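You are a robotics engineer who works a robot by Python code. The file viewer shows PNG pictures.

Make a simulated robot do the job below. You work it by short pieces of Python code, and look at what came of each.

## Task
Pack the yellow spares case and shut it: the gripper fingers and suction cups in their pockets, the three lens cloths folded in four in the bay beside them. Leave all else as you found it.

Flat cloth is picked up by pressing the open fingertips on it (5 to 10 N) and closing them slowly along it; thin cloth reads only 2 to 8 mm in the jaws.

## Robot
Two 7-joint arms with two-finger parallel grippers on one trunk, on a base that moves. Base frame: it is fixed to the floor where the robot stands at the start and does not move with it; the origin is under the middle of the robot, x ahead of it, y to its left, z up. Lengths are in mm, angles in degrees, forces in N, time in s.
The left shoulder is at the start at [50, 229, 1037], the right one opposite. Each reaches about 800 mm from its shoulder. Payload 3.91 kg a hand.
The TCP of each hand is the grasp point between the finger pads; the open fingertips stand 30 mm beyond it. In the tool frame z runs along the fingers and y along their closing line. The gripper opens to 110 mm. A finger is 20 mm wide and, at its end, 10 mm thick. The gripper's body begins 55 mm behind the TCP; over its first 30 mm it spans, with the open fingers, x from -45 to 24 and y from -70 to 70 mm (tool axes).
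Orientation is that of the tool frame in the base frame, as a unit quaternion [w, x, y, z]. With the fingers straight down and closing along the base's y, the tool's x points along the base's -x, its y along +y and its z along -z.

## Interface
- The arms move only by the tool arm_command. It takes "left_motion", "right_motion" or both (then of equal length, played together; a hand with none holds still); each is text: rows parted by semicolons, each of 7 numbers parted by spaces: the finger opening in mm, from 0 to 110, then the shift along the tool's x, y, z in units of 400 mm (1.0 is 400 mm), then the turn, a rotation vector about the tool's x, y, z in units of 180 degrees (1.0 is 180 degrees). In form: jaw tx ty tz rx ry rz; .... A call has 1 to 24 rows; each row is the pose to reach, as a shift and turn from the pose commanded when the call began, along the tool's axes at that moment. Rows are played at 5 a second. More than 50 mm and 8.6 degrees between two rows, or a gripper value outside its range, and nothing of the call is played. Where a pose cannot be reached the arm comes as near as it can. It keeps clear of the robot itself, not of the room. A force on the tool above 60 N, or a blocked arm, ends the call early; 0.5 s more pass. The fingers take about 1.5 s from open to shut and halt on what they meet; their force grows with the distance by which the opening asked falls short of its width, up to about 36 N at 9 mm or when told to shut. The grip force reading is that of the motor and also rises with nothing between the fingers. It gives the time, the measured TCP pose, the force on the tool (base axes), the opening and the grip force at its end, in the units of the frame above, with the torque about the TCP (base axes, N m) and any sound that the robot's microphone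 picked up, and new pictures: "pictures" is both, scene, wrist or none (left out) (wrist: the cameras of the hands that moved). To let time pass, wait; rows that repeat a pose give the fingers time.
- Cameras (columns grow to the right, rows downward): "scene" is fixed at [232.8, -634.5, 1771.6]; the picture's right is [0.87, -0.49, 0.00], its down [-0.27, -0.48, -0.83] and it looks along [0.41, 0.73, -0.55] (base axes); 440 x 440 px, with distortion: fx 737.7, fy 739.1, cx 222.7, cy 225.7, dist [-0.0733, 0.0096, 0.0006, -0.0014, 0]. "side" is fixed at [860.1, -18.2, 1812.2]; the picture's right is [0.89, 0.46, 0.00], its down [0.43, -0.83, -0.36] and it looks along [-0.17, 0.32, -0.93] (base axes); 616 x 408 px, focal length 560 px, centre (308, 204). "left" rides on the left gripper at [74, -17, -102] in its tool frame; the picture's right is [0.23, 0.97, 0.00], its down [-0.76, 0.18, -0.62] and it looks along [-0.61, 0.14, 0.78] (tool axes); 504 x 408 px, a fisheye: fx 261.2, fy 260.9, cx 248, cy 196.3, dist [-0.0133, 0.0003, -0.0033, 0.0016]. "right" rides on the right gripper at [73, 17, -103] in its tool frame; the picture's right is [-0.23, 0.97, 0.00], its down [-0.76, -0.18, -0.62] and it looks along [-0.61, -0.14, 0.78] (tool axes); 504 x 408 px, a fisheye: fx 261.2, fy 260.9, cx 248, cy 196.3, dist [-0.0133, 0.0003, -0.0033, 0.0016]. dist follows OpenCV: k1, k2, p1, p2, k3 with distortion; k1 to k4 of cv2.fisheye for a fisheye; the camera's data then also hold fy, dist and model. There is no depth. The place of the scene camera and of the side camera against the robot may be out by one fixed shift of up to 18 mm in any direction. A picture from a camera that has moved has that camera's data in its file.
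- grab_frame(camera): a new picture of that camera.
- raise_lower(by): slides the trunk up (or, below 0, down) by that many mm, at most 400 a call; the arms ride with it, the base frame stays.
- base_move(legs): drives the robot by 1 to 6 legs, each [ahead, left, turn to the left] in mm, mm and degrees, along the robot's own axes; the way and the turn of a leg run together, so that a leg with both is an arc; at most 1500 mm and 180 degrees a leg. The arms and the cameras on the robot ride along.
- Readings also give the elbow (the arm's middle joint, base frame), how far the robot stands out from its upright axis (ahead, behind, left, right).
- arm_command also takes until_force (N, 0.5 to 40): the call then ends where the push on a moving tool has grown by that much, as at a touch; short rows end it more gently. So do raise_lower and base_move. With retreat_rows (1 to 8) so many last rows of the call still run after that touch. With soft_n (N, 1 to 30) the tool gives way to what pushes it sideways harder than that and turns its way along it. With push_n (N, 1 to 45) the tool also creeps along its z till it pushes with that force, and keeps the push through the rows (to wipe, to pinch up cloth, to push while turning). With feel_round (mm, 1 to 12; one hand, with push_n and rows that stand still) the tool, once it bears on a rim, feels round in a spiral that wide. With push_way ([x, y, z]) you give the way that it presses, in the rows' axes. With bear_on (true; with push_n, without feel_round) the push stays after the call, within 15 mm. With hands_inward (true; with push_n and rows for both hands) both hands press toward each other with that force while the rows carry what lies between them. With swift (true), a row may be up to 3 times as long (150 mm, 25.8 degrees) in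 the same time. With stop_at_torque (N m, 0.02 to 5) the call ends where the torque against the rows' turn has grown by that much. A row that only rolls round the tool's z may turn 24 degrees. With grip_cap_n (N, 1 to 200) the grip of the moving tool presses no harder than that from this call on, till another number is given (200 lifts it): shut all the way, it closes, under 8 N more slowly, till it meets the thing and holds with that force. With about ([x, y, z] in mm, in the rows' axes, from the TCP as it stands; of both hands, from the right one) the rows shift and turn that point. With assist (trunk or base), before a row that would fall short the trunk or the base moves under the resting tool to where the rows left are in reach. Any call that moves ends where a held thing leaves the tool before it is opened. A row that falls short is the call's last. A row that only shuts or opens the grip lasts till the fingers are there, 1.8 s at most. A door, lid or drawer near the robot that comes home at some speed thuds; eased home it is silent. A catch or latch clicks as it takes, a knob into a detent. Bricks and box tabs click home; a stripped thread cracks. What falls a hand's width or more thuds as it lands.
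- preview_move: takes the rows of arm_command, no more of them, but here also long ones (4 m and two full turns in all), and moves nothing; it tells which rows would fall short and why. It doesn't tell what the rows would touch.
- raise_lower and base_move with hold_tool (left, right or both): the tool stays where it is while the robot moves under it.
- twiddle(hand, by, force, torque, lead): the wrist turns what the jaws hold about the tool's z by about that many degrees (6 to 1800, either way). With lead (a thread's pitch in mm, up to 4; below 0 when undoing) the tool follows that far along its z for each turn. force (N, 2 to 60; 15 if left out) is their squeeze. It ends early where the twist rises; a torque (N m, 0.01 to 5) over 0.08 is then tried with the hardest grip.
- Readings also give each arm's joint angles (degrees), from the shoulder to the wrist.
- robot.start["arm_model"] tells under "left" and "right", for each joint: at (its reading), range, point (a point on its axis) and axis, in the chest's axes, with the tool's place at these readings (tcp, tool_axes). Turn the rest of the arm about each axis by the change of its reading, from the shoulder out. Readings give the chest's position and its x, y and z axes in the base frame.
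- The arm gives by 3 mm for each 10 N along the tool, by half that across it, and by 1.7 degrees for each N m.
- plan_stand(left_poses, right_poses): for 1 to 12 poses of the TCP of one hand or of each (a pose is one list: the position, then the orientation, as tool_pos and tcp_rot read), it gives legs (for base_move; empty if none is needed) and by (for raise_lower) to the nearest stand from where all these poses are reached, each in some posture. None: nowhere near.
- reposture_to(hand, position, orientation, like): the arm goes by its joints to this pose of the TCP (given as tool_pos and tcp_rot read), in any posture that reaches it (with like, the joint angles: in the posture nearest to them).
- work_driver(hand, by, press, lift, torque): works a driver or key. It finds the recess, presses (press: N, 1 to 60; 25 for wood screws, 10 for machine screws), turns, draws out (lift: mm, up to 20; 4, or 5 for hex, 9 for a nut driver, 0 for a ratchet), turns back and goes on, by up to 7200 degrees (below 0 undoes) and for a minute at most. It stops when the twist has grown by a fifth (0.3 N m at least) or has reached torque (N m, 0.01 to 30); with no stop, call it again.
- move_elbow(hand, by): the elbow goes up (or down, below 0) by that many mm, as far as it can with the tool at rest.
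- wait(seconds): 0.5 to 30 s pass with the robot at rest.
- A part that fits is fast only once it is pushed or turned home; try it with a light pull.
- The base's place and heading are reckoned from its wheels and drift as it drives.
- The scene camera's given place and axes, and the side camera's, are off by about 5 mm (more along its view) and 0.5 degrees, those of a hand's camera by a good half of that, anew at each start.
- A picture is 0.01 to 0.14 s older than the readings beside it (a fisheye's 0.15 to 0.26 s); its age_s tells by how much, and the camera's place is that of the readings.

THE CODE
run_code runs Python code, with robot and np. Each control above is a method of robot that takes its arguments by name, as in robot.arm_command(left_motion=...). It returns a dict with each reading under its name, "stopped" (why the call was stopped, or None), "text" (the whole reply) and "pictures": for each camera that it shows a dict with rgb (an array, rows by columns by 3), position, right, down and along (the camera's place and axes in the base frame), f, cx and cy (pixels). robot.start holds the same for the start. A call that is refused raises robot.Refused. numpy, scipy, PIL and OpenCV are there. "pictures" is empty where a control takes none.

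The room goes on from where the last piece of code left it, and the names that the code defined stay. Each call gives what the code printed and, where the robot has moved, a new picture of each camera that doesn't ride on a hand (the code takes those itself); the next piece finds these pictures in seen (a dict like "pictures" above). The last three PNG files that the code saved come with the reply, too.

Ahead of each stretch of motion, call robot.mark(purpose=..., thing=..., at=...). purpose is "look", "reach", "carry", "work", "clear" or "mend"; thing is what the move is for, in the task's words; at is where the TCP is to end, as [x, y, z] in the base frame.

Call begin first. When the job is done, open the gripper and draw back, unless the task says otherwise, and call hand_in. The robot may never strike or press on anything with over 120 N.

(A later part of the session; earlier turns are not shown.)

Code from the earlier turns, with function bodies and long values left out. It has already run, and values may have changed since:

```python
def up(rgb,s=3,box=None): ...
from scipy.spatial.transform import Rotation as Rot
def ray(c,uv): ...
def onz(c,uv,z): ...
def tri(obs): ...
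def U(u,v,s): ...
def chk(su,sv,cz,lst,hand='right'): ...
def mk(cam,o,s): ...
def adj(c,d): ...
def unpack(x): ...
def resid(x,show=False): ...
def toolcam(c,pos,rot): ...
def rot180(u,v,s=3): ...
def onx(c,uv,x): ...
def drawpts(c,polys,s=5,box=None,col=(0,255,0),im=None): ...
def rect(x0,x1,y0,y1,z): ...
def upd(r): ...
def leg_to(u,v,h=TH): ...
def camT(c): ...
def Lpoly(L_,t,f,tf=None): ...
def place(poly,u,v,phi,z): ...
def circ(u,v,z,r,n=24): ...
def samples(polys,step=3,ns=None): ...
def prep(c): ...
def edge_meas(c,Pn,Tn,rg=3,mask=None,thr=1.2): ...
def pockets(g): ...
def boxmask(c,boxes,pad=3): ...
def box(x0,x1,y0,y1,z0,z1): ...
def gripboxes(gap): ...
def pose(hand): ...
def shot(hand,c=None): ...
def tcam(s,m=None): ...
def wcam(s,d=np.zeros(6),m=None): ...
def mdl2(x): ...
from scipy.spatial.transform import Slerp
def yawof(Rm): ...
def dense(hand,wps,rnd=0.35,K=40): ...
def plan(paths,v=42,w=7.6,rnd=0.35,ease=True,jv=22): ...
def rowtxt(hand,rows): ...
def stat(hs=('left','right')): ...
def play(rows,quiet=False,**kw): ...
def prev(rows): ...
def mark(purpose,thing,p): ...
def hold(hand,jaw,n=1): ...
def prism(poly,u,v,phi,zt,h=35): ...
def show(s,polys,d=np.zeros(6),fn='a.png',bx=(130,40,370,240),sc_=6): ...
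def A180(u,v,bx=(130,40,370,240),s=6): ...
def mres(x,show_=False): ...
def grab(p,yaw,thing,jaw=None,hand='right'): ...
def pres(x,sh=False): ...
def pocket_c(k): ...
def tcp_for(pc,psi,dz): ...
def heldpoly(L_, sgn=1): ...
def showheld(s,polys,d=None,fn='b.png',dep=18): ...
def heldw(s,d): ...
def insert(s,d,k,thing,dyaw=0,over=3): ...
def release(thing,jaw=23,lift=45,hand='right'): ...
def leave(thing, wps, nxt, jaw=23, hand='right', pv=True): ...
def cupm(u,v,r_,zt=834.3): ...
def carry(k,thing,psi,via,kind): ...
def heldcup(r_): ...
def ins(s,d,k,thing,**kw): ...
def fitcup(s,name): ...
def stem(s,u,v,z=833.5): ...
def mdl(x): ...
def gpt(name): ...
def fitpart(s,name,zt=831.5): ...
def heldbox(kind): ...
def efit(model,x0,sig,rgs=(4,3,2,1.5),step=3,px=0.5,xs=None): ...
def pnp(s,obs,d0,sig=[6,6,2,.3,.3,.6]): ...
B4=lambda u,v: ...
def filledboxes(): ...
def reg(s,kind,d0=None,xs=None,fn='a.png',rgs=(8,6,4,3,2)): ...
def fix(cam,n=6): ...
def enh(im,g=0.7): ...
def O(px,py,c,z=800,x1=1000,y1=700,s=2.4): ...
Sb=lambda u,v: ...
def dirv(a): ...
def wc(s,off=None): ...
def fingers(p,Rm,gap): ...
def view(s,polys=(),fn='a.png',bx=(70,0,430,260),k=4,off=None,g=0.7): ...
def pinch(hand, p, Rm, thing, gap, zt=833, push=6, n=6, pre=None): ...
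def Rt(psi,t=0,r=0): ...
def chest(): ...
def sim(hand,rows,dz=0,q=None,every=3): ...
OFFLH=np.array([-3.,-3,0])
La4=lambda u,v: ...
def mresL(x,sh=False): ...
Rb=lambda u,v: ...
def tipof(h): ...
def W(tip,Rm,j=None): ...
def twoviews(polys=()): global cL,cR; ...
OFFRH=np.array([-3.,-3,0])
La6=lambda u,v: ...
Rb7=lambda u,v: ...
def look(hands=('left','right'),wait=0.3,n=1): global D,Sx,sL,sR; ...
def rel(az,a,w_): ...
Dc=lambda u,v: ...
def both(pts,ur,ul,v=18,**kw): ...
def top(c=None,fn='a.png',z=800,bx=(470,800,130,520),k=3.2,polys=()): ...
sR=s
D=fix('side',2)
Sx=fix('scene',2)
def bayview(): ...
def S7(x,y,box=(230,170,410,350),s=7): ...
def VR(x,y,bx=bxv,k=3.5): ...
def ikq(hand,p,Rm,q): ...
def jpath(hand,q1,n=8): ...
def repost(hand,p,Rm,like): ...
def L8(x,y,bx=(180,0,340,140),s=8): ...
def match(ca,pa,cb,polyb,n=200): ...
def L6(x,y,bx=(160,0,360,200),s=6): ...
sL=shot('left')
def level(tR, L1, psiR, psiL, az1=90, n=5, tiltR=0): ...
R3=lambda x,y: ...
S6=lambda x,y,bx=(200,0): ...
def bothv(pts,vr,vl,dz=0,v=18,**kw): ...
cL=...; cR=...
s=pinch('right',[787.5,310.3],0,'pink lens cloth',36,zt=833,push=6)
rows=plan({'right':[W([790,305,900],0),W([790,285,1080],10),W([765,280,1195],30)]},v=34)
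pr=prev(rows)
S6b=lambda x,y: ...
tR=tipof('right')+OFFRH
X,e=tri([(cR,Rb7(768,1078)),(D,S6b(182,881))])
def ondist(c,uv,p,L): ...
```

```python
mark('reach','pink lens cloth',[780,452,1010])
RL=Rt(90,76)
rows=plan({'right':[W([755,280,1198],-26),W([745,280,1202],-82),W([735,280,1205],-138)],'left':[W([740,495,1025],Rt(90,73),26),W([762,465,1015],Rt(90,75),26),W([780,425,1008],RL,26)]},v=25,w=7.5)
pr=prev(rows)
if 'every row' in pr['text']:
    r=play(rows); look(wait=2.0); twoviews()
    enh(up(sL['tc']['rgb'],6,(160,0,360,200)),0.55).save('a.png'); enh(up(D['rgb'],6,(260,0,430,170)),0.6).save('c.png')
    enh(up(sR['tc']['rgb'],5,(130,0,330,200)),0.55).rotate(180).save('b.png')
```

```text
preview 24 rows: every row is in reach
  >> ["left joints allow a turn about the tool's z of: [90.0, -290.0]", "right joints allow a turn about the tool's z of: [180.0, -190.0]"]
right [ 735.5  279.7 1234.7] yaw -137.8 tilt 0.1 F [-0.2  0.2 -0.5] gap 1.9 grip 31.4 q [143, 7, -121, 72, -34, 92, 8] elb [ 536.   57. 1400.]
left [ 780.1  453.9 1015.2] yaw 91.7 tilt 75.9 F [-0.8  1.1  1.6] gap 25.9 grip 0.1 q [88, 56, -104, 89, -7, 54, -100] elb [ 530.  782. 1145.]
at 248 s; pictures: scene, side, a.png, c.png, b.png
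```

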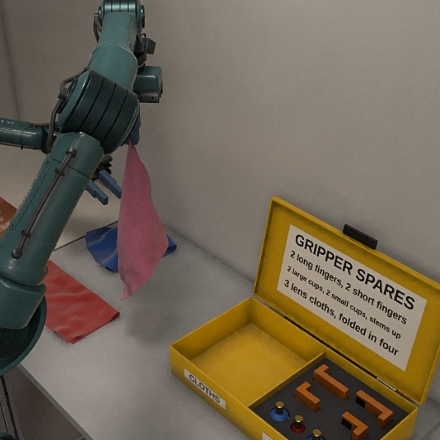

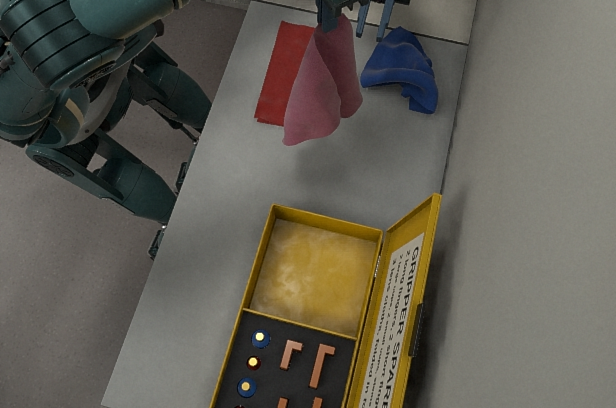

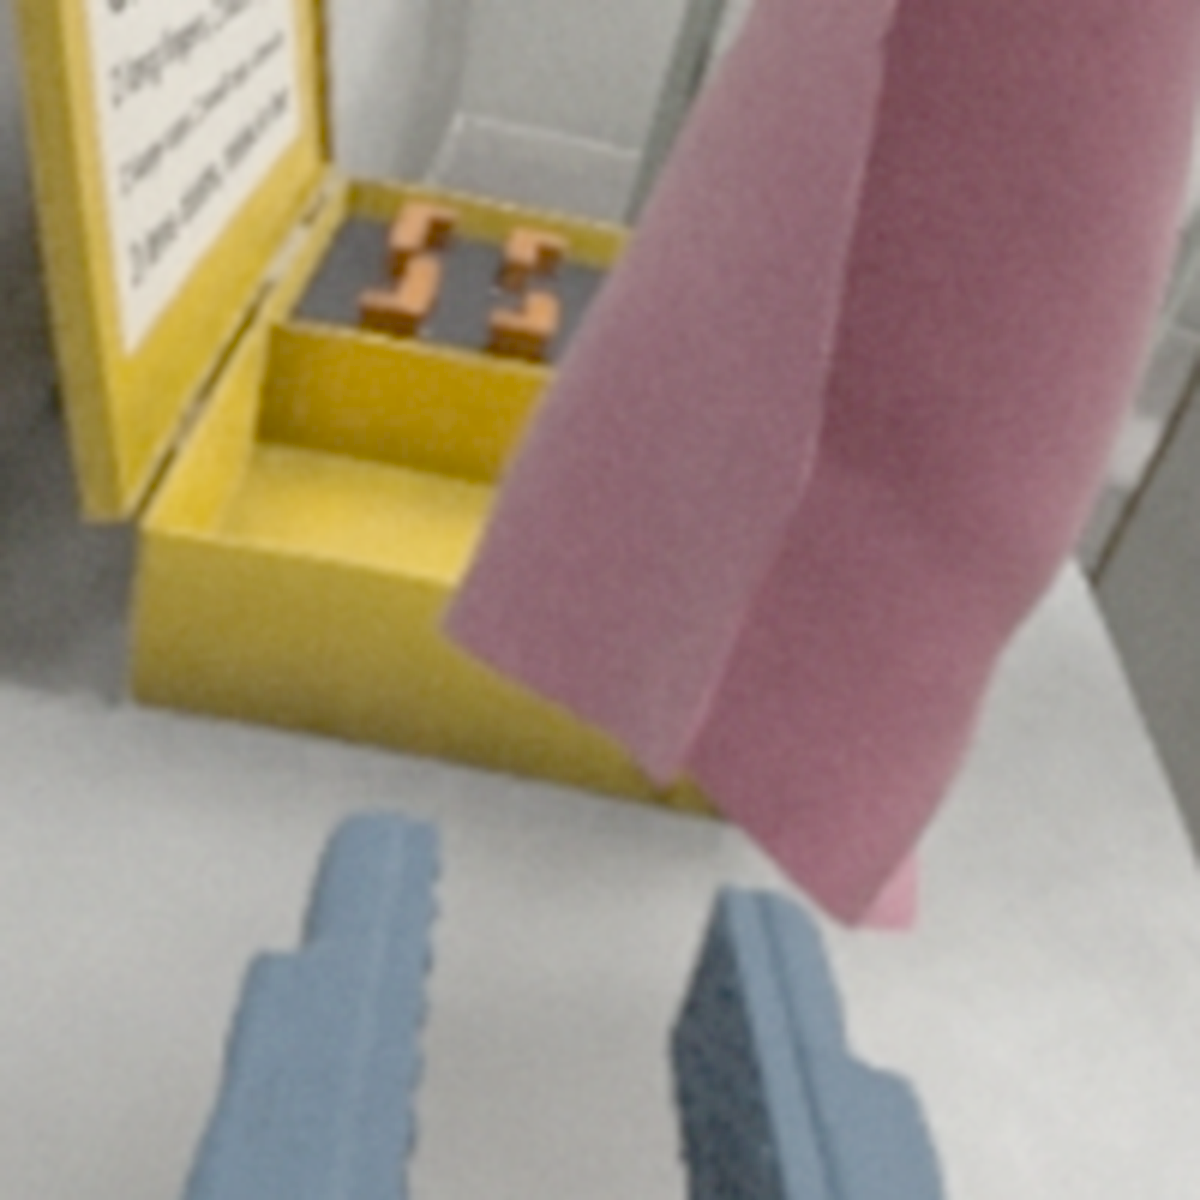

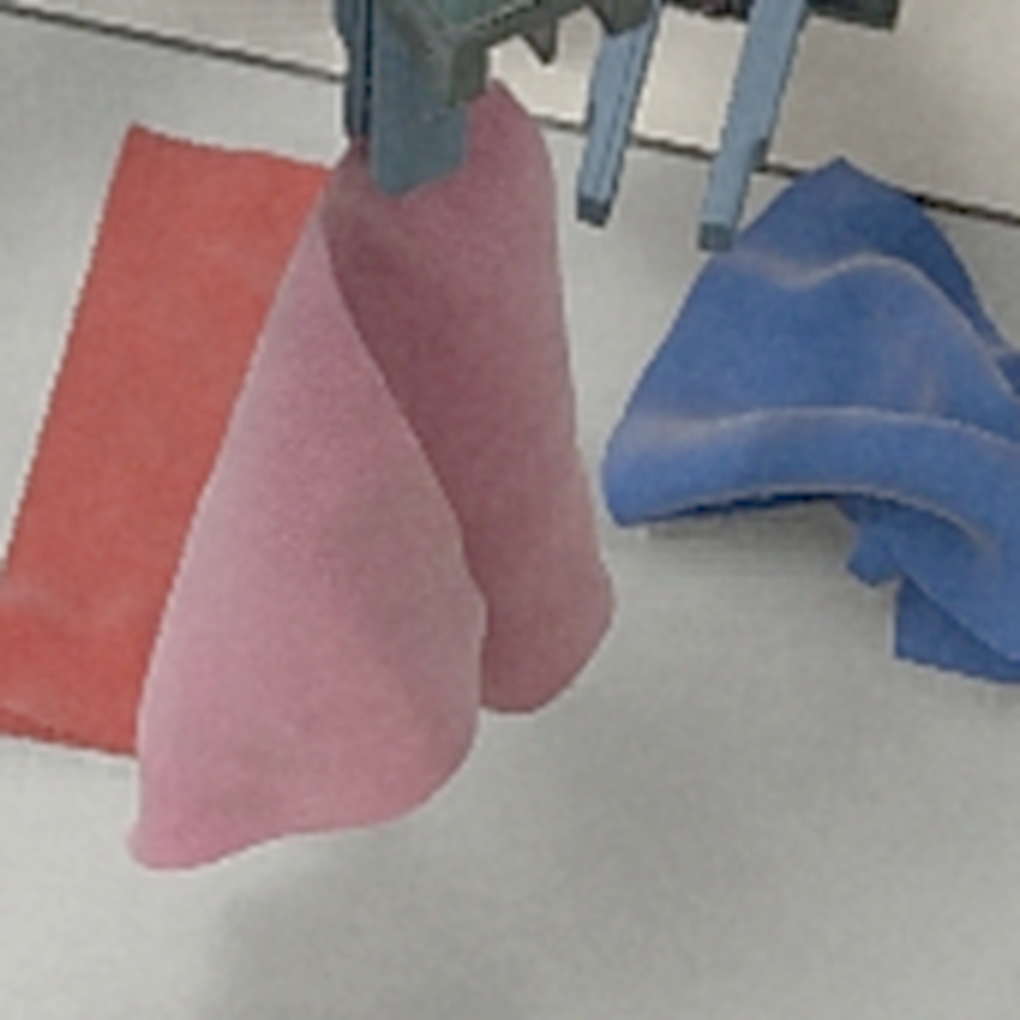

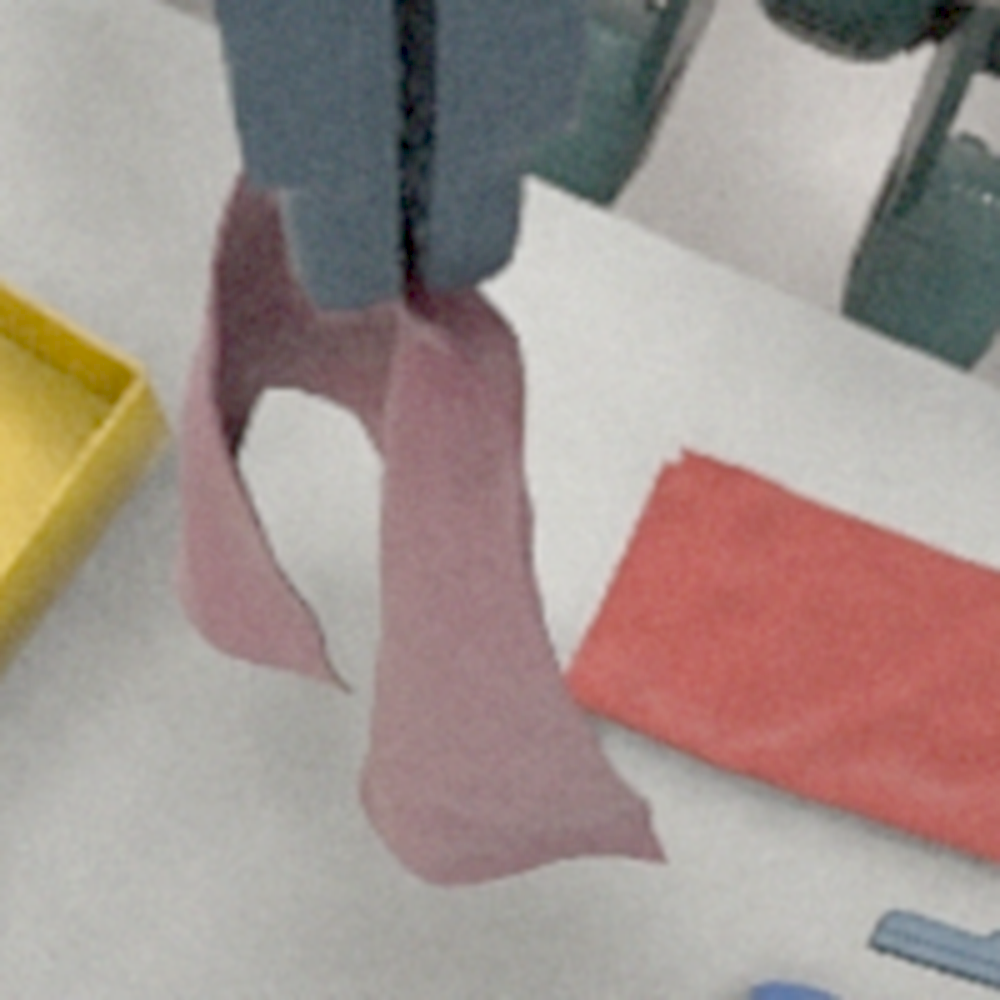

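```python
R5=lambda x,y:A180(x,y,(130,0,330,200),5)
X,e=tri([(cL,L6(668,788)),(cR,R5(667,862))]); print('corner',X.round(1),e, np.linalg.norm(X-tipof('right')-OFFRH)); XC=X
polyR=[R5(*p) for p in [(667,862),(600,855),(540,866),(460,885),(415,875),(385,840),(360,790)]]
for p in [(600,735),(520,680),(442,628)]: print(p,match(cL,L6(*p),cR,polyR))
polyR2=[R5(*p) for p in [(667,862),(648,800),(610,765),(570,690),(540,590),(528,500),(520,350)]]
for p in [(730,640),(805,490),(835,300),(880,50)]: print(p,match(cL,L6(*p),cR,polyR2))
print(tipof('left')+OFFLH)
enh(up(Sx['rgb'],12,(105,100,165,170)),0.55).save('a.png'); enh(up(sR['tc']['rgb'],14,(215,110,285,180)),0.5).rotate(180).save('b.png')
```

```text
corner [759.3 367.2 988.4] [[0.2, 0.0], [0.1, -0.1]] 236.0207287459124
(600, 735) (array([767., 347., 980.]), np.float64(0.0), np.float64(1.36))
(520, 680) (array([775., 287., 946.]), np.float64(0.0), np.float64(5.97))
(442, 628) (array([791., 313., 971.]), np.float64(2.2), np.float64(3.95))
(730, 640) (array([ 757.,  360., 1009.]), np.float64(0.1), np.float64(0.36))
(805, 490) (array([ 753.,  352., 1029.]), np.float64(0.1), np.float64(0.9))
(835, 300) (array([ 757.,  349., 1054.]), np.float64(0.1), np.float64(0.84))
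(880, 50) (array([ 761.,  345., 1086.]), np.float64(0.0), np.float64(0.87))
[ 777.03293663  421.7965175  1007.89575726]
at 248 s; pictures: a.png, b.png
```

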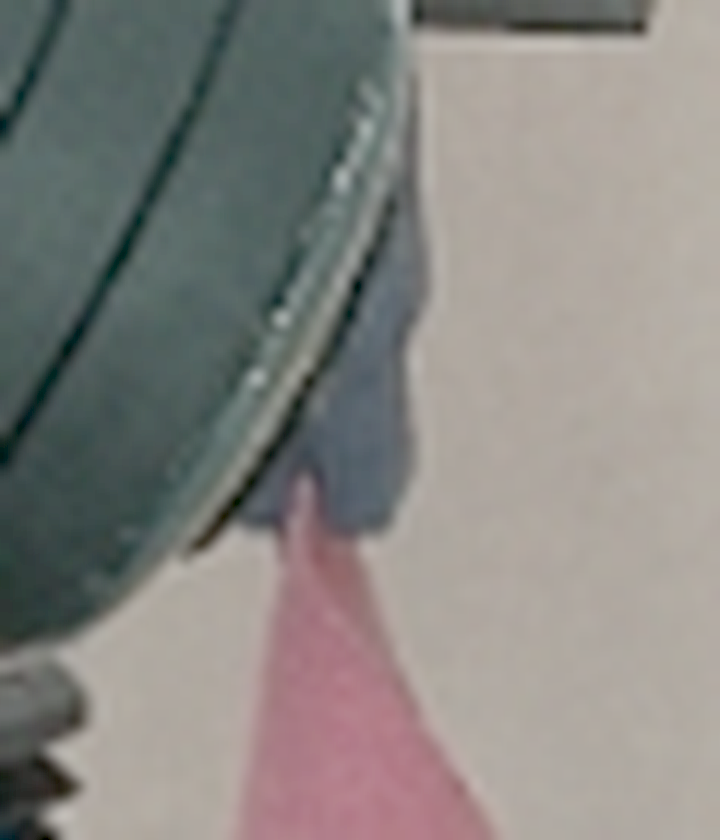

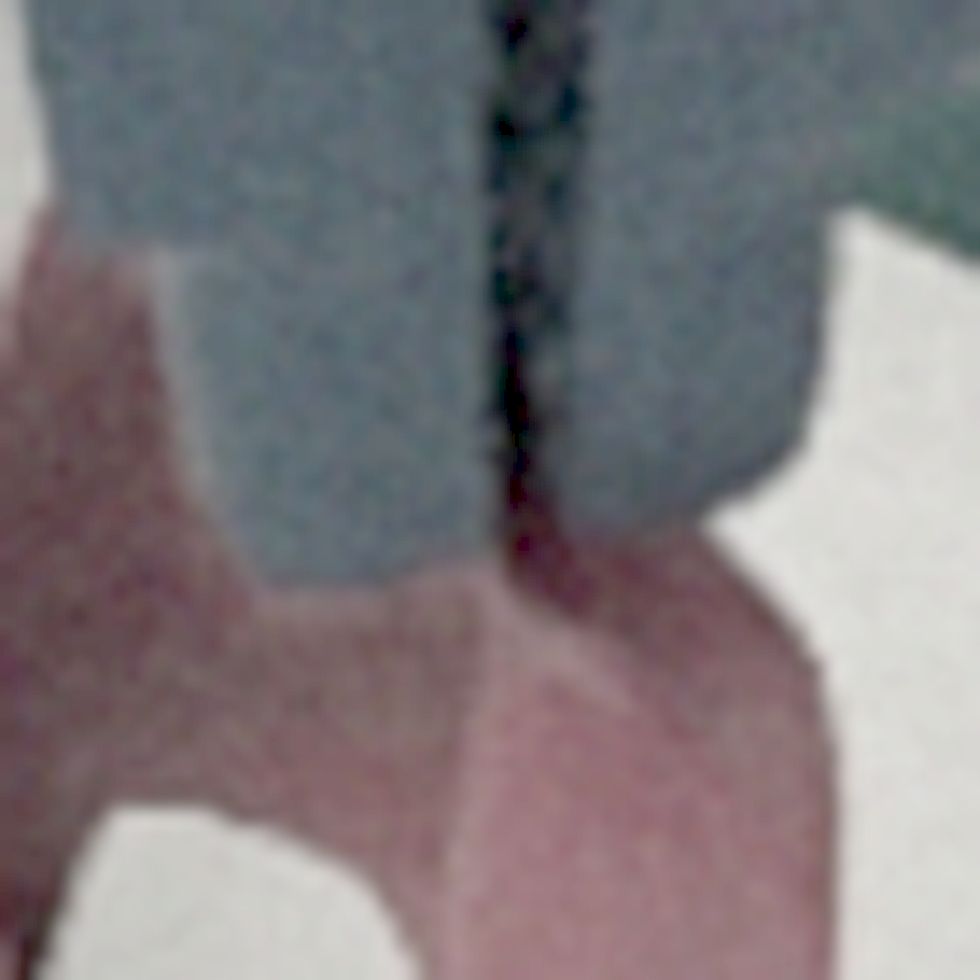

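```python
mark('reach','pink lens cloth',[761,367,1002])
RL=Rt(112,72)
rows=plan({'left':[W([754,392,1009],RL,28),W([771.5,341,993],RL,28)]},v=20,rnd=0.3)
r=play(rows); look(wait=0.3); cL=wc(sL,OFFLH); cR=wc(sR,OFFRH)
enh(up(sL['tc']['rgb'],6,(160,40,360,240)),0.55).save('a.png'); enh(up(sR['tc']['rgb'],5,(130,0,330,200)),0.55).rotate(180).save('b.png')
```

```text
>> ["left joints allow a turn about the tool's z of: [140.0, -340.0]"]
left [ 761.1  366.9 1002.1] yaw 111.9 tilt 72.5 F [-0.6  1.   1.6] gap 25.9 grip 0.2 q [90, 54, -108, 114, -14, 7, -86] elb [ 538.  776. 1150.]
at 251 s; pictures: scene, side, a.png, b.png
```

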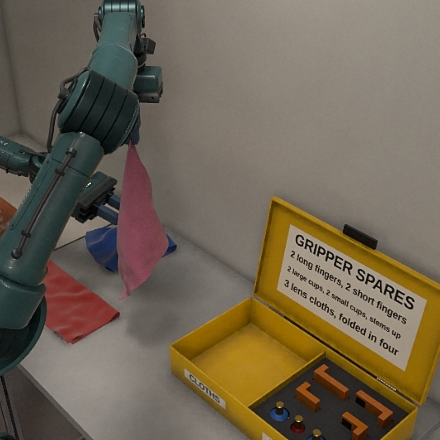

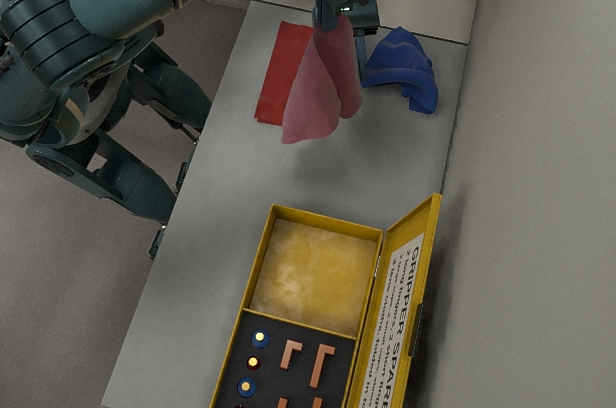

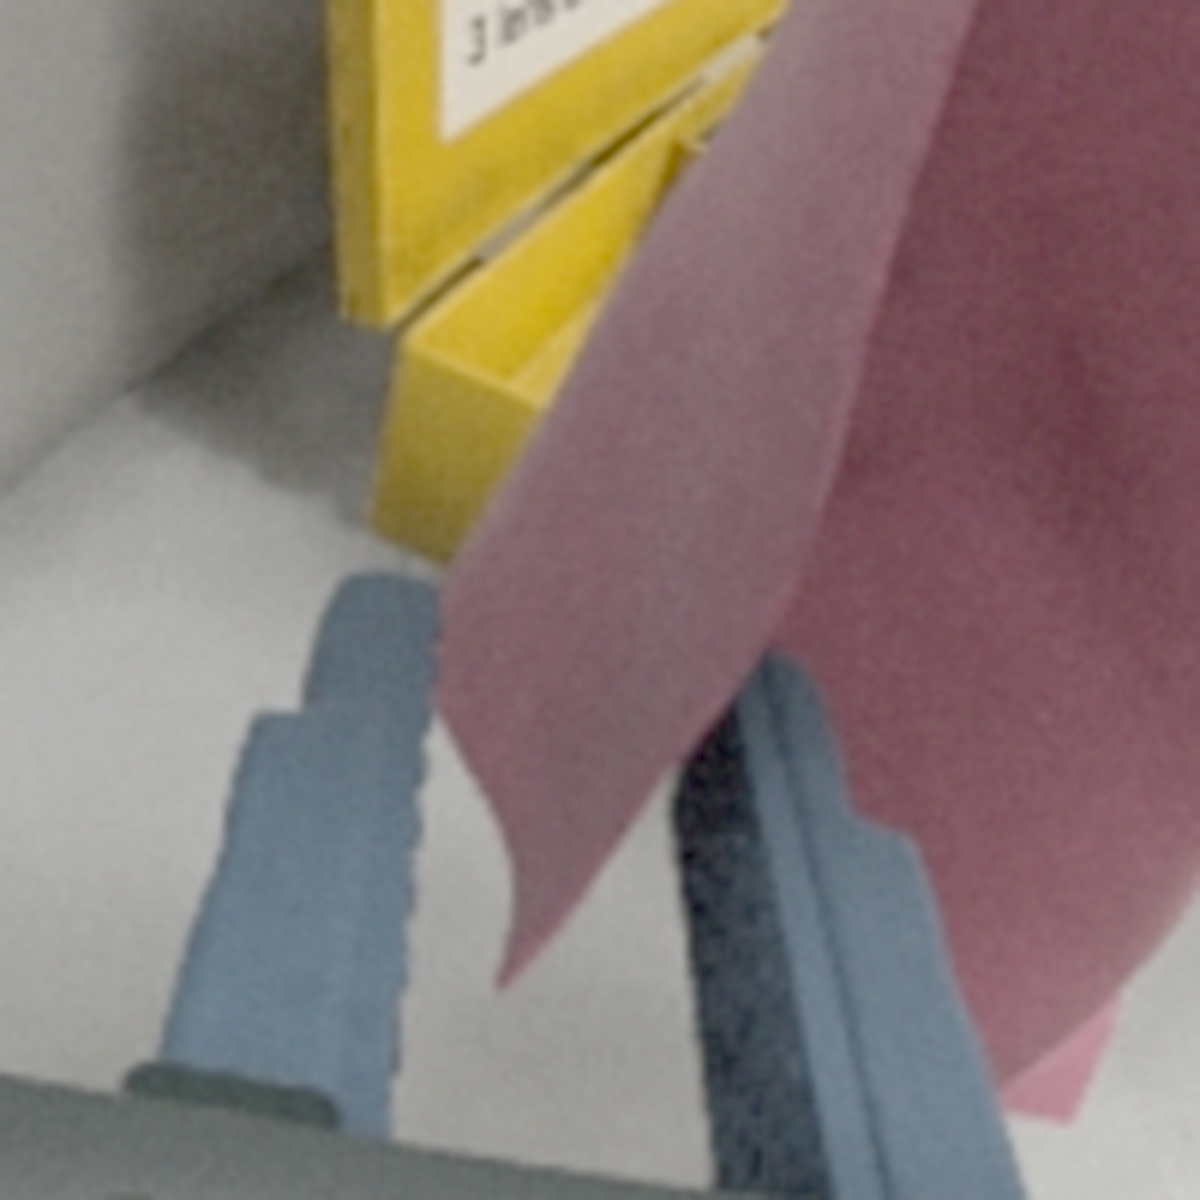

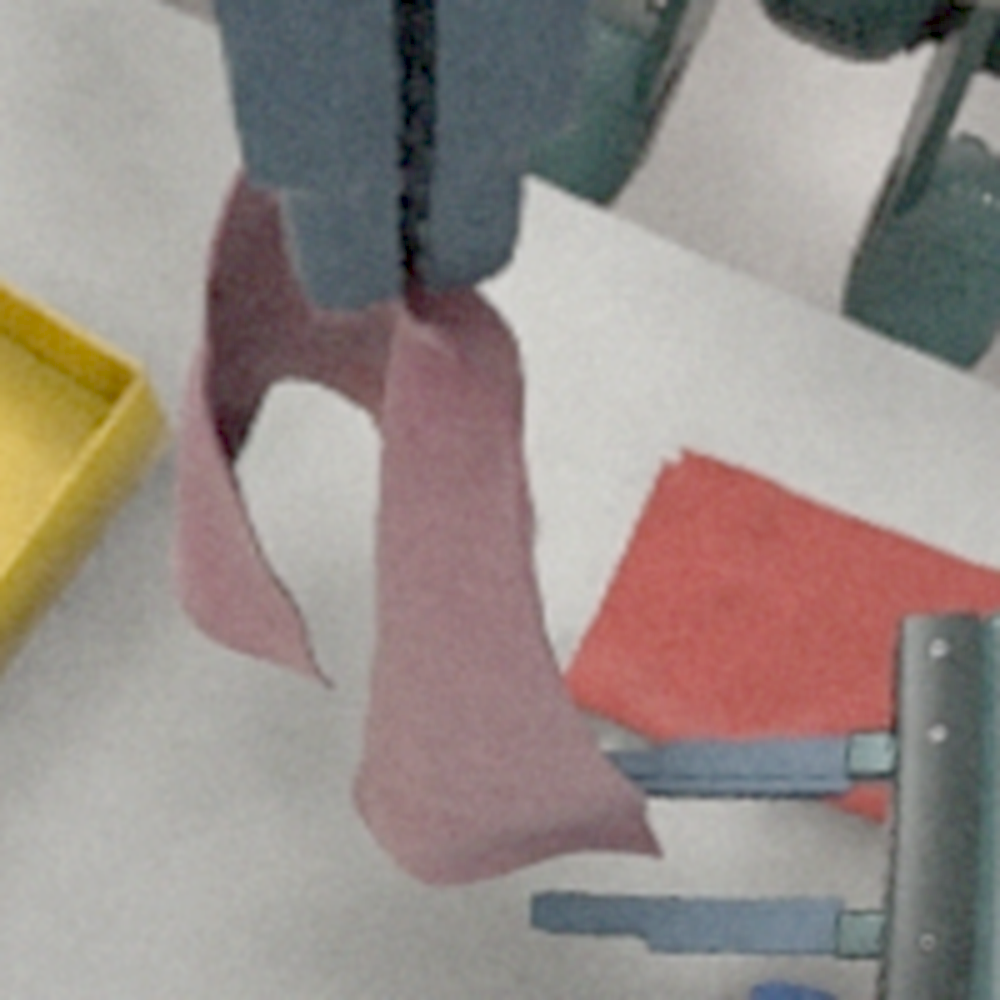

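```python
p,Rm=pose('left'); mark('work','pink lens cloth',p)
r=play({'left':[(p,Rm,j) for j in (16,7,0,0)]})
def level(tR,L1,RR1,RL1,az1=90,a1=90,n=6,Lm=None):
    r0=tipof('right'); l0=tipof('left'); d=l0-r0; L0=np.linalg.norm(d); az0=np.degrees(np.arctan2(d[1],d[0])); a0=np.degrees(np.arccos(-d[2]/L0))
    sl=Slerp([0,1],Rot.from_matrix([pose('left')[1],RL1])); sr=Slerp([0,1],Rot.from_matrix([pose('right')[1],RR1])); wr=[];wl=[]
    for s in np.linspace(0,1,n+1)[1:]:
        r_=r0+(np.array(tR)-r0)*np.array([s,s,s**1.8]); h0=rel(az0,a0,1); h1=rel(az1,a1,1); om=np.arccos(h0@h1); h=(np.sin((1-s)*om)*h0+np.sin(s*om)*h1)/np.sin(om)
        L=L0+(L1-L0)*s-(Lm or 0)*np.sin(np.pi*s)
        wr.append(W(r_,sr(s).as_matrix())); wl.append(W(r_+h*L,sl(s).as_matrix()))
    return {'right':wr,'left':wl}
wp=level([770,190,1092],212,Rt(-90,48),Rt(90,0),a1=86,Lm=8)
rows=plan(wp,v=22,w=5.5); pr=prev(rows); sim('right',rows['right'],every=4); sim('left',rows['left'],every=2)
```

```text
>> ["left joints allow a turn about the tool's z of: [140.0, -340.0]"]
left [ 760.9  367.2 1002.3] yaw 111.9 tilt 72.5 F [-0.7  1.   1.5] gap 1.9 grip 36.3 q [90, 54, -108, 114, -14, 7, -86] elb [ 538.  776. 1150.]
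preview 15 rows: every row is in reach
   [ 737.  275. 1234.] 0 [143, 9, -121, 74, -35, 90, 7] elb [ 535.   46. 1399.]
   [ 744.  243. 1218.] 0 [141, 24, -118, 86, -39, 77, -6] elb [ 532.  -32. 1378.]
   [ 754.  210. 1184.] 0 [134, 38, -115, 95, -41, 67, -23] elb [ 532. -100. 1328.]
   [ 765.  179. 1134.] 0 [121, 50, -111, 97, -38, 61, -49] elb [ 531. -146. 1261.]
   [ 770.  168. 1112.] 0 [114, 52, -109, 96, -35, 60, -60] elb [ 531. -156. 1236.]
   [ 762.  372. 1007.] 0 [96, 54, -114, 114, -14, 8, -83] elb [ 539.  775. 1171.]
   [ 764.  391. 1027.] 0 [117, 49, -131, 113, -16, 14, -74] elb [ 538.  759. 1246.]
   [ 767.  404. 1045.] 0 [130, 42, -141, 110, -18, 23, -66] elb [ 533.  734. 1301.]
   [ 768.  413. 1062.] 0 [138, 35, -145, 106, -20, 32, -61] elb [ 529.  703. 1341.]
   [ 769.  416. 1077.] 0 [141, 29, -145, 102, -24, 42, -56] elb [ 529.  674. 1363.]
   [ 770.  415. 1090.] 0 [143, 21, -145, 97, -26, 52, -54] elb [ 531.  639. 1381.]
   [ 770.  409. 1101.] 0 [143, 14, -145, 91, -27, 61, -53] elb [ 535.  598. 1392.]
   [ 770.  401. 1107.] 0 [143, 8, -145, 87, -28, 68, -53] elb [ 539.  567. 1396.]
at 252 s; pictures: scene, side
```

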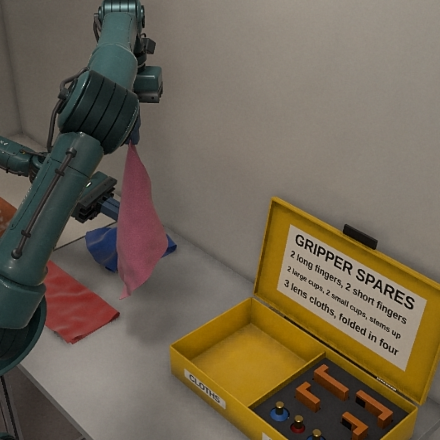

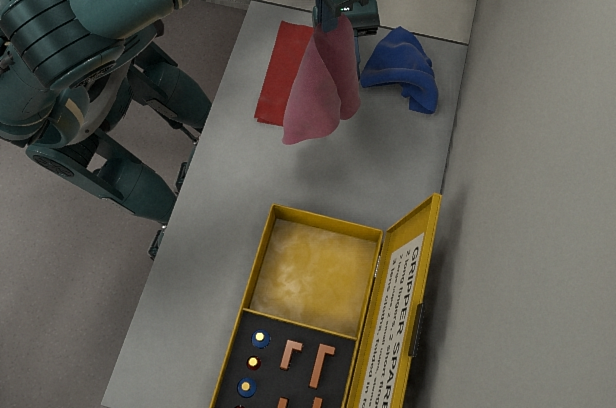

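```python
mark('work','pink lens cloth',[770,168,1112])
r=play(rows); look(wait=1.5); cL=wc(sL,OFFLH); cR=wc(sR,OFFRH)
view(sR,fn='b.png',off=OFFRH,bx=(60,0,440,300),k=3); enh(up(Sx['rgb'],5,(50,100,270,340)),0.55).save('c.png'); enh(up(D['rgb'],6,(250,0,450,220)),0.6).save('a.png')
```

```text
>> ["left joints allow a turn about the tool's z of: [140.0, -220.0]", "right joints allow a turn about the tool's z of: [250.0, -120.0]"]
right [ 769.7  167.8 1112.5] yaw -90.0 tilt 47.9 F [-0.4 -0.1  0.3] gap 1.9 grip 32.3 q [115, 52, -109, 96, -35, 60, -60] elb [ 531. -155. 1238.]
left [ 769.8  401.4 1107.4] yaw 90.5 tilt 0.1 F [-0.3 -0.2  0. ] gap 1.9 grip 35.7 q [133, 18, -126, 87, -48, 77, -39] elb [ 569.  618. 1353.]
at 256 s; pictures: scene, side, b.png, c.png, a.png
```

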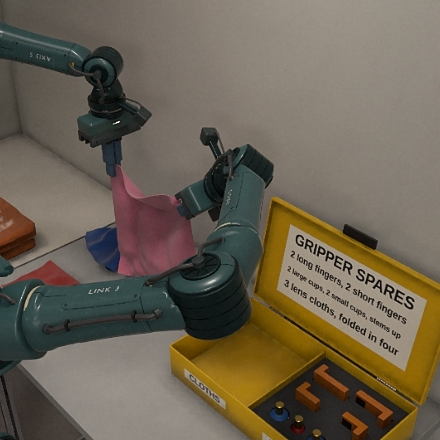

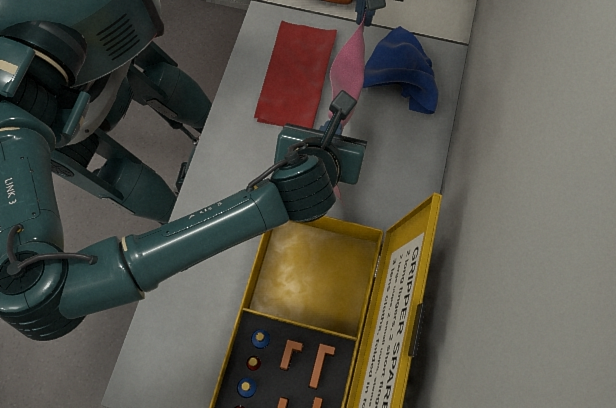

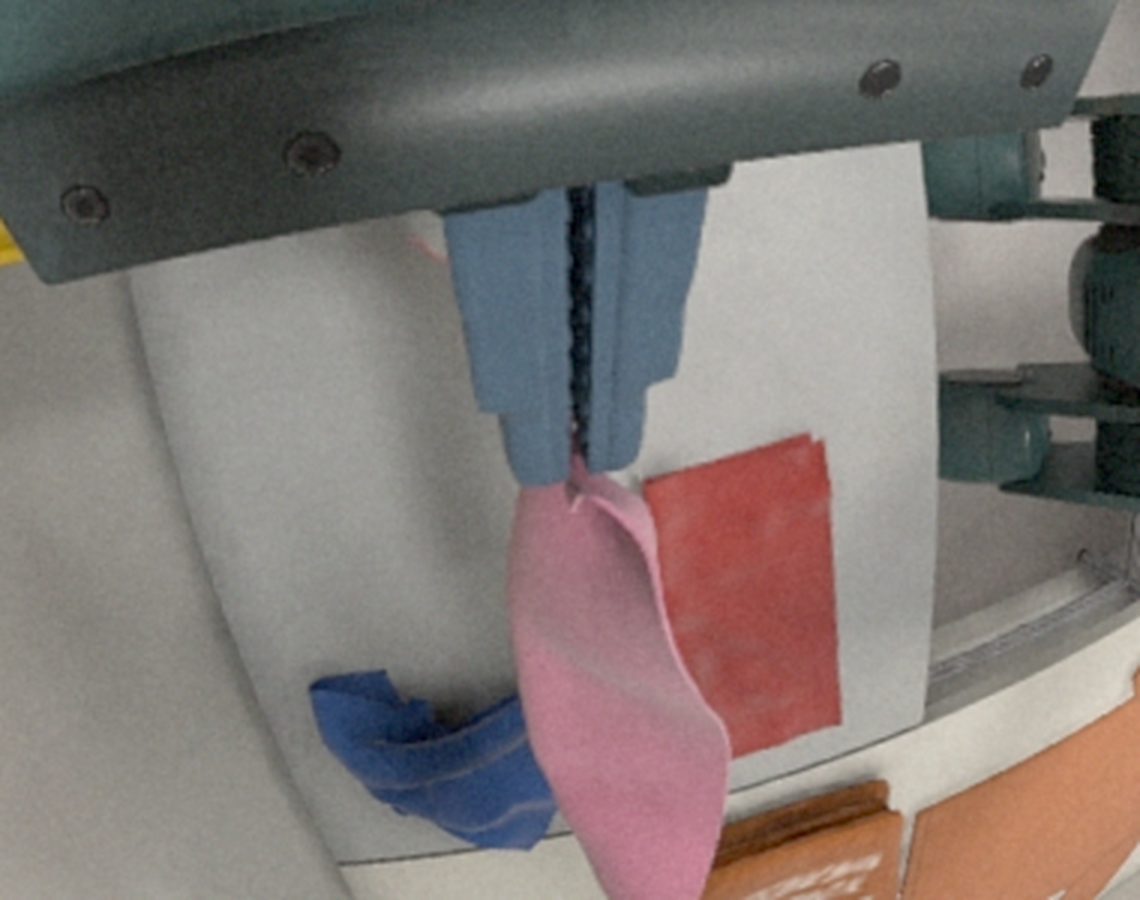

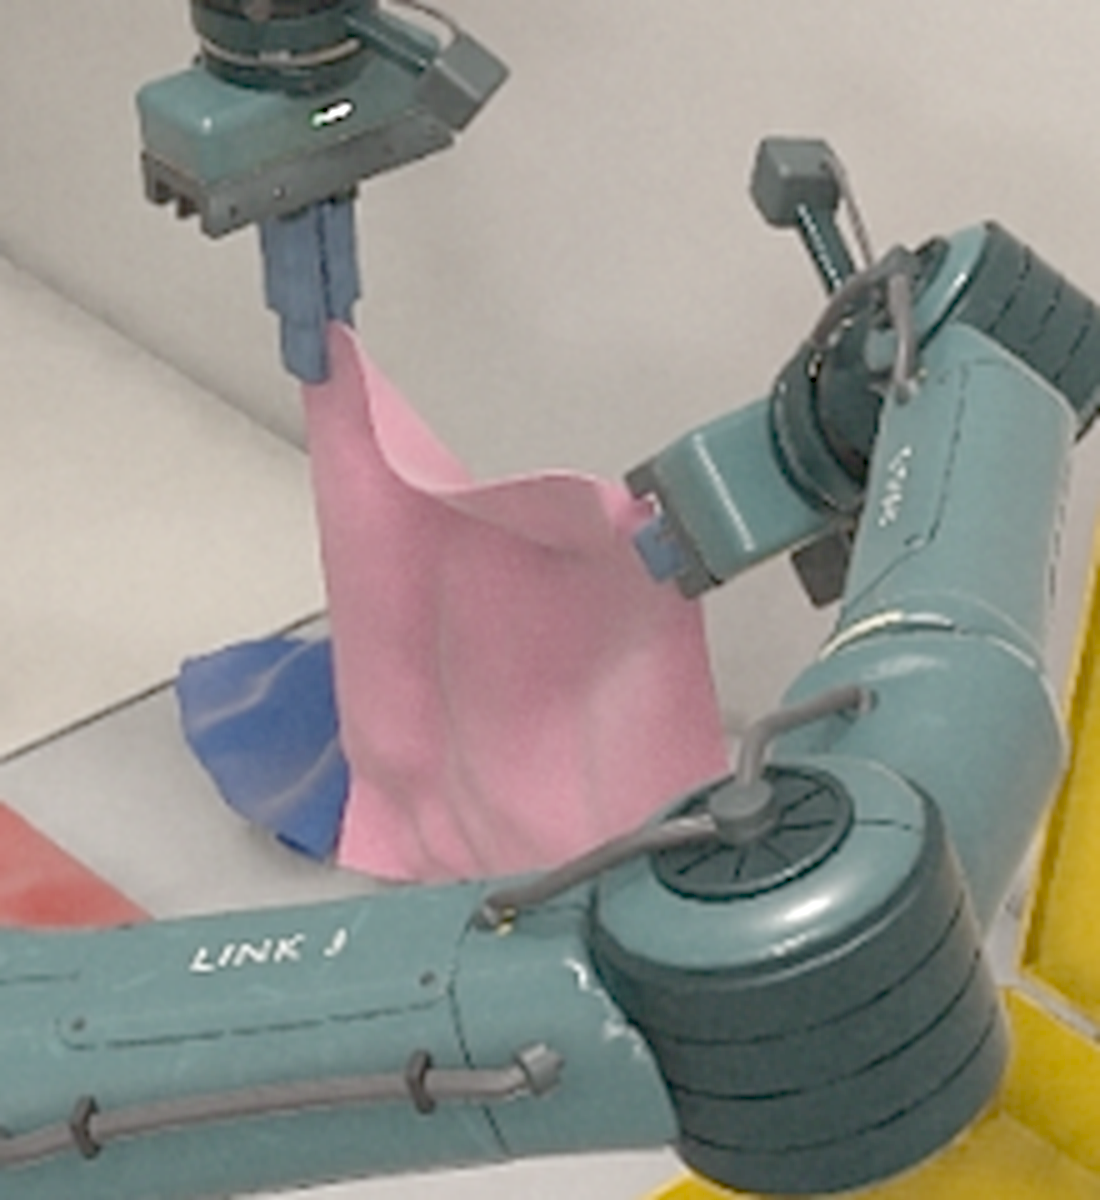

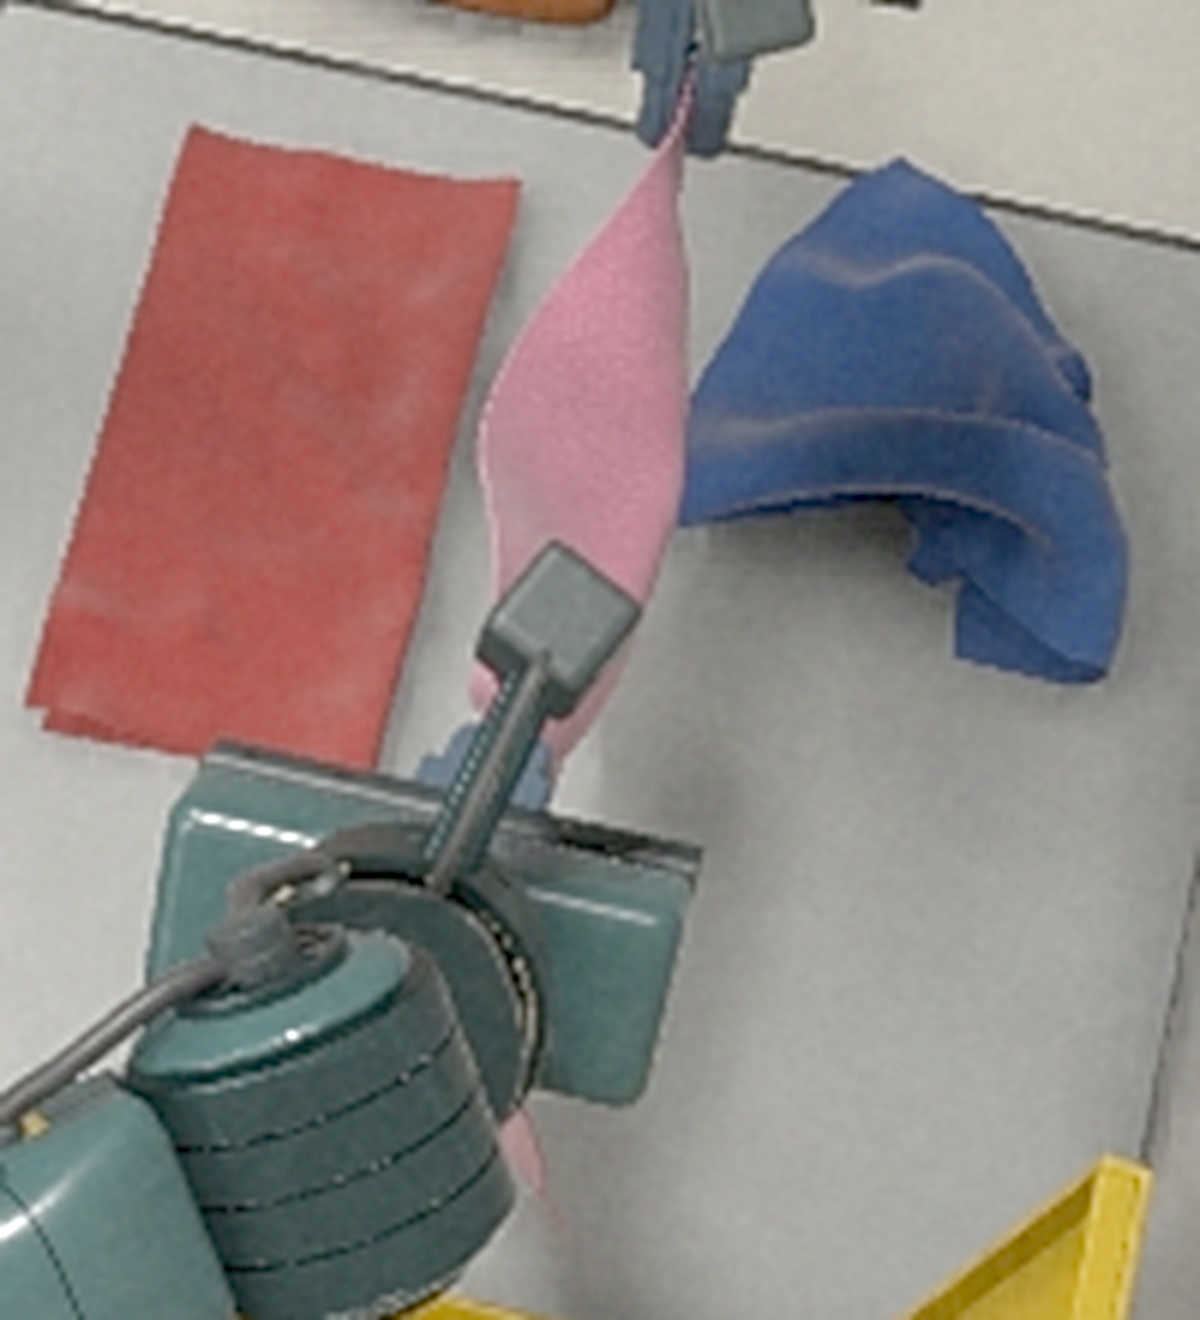

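```python
S6c=lambda x,y:S6(x,y,(250,0)); C5=lambda x,y:U(x,y,5)+np.array([50,100])
X,e=tri([(cR,R3(409,237)),(D,S6c(568,1238))]); print('corner R',X.round(),e)
tl=tipof('left')+OFFLH
for p,L in [((338,865),225),((350,790),195),((338,700),160),((325,560),85)]:
    print(p,ondist(Sx,C5(*p),tl,L).round(), [onz(Sx,C5(*p),z).round() for z in (855,870)])
enh(up(sL['tc']['rgb'],4,(130,0,400,220)),0.55).save('a.png'); enh(up(Sx['rgb'],12,(100,215,200,290)),0.7).save('b.png'); enh(up(sR['tc']['rgb'],3),0.55).rotate(180).save('c.png')
```

```text
corner R [803. 156. 865.] [[1.8, -0.8], [-1.5, -0.0]]
(338, 865) [745. 383. 854.] [array([744., 382., 855.]), array([733., 365., 870.])]
(350, 790) [758. 389. 883.] [array([779., 422., 855.]), array([767., 404., 870.])]
(338, 700) [765. 403. 917.] [array([815., 481., 855.]), array([803., 462., 870.])]
(325, 560) [760. 393. 993.] [array([878., 580., 855.]), array([865., 560., 870.])]
at 256 s; pictures: a.png, b.png, c.png
```

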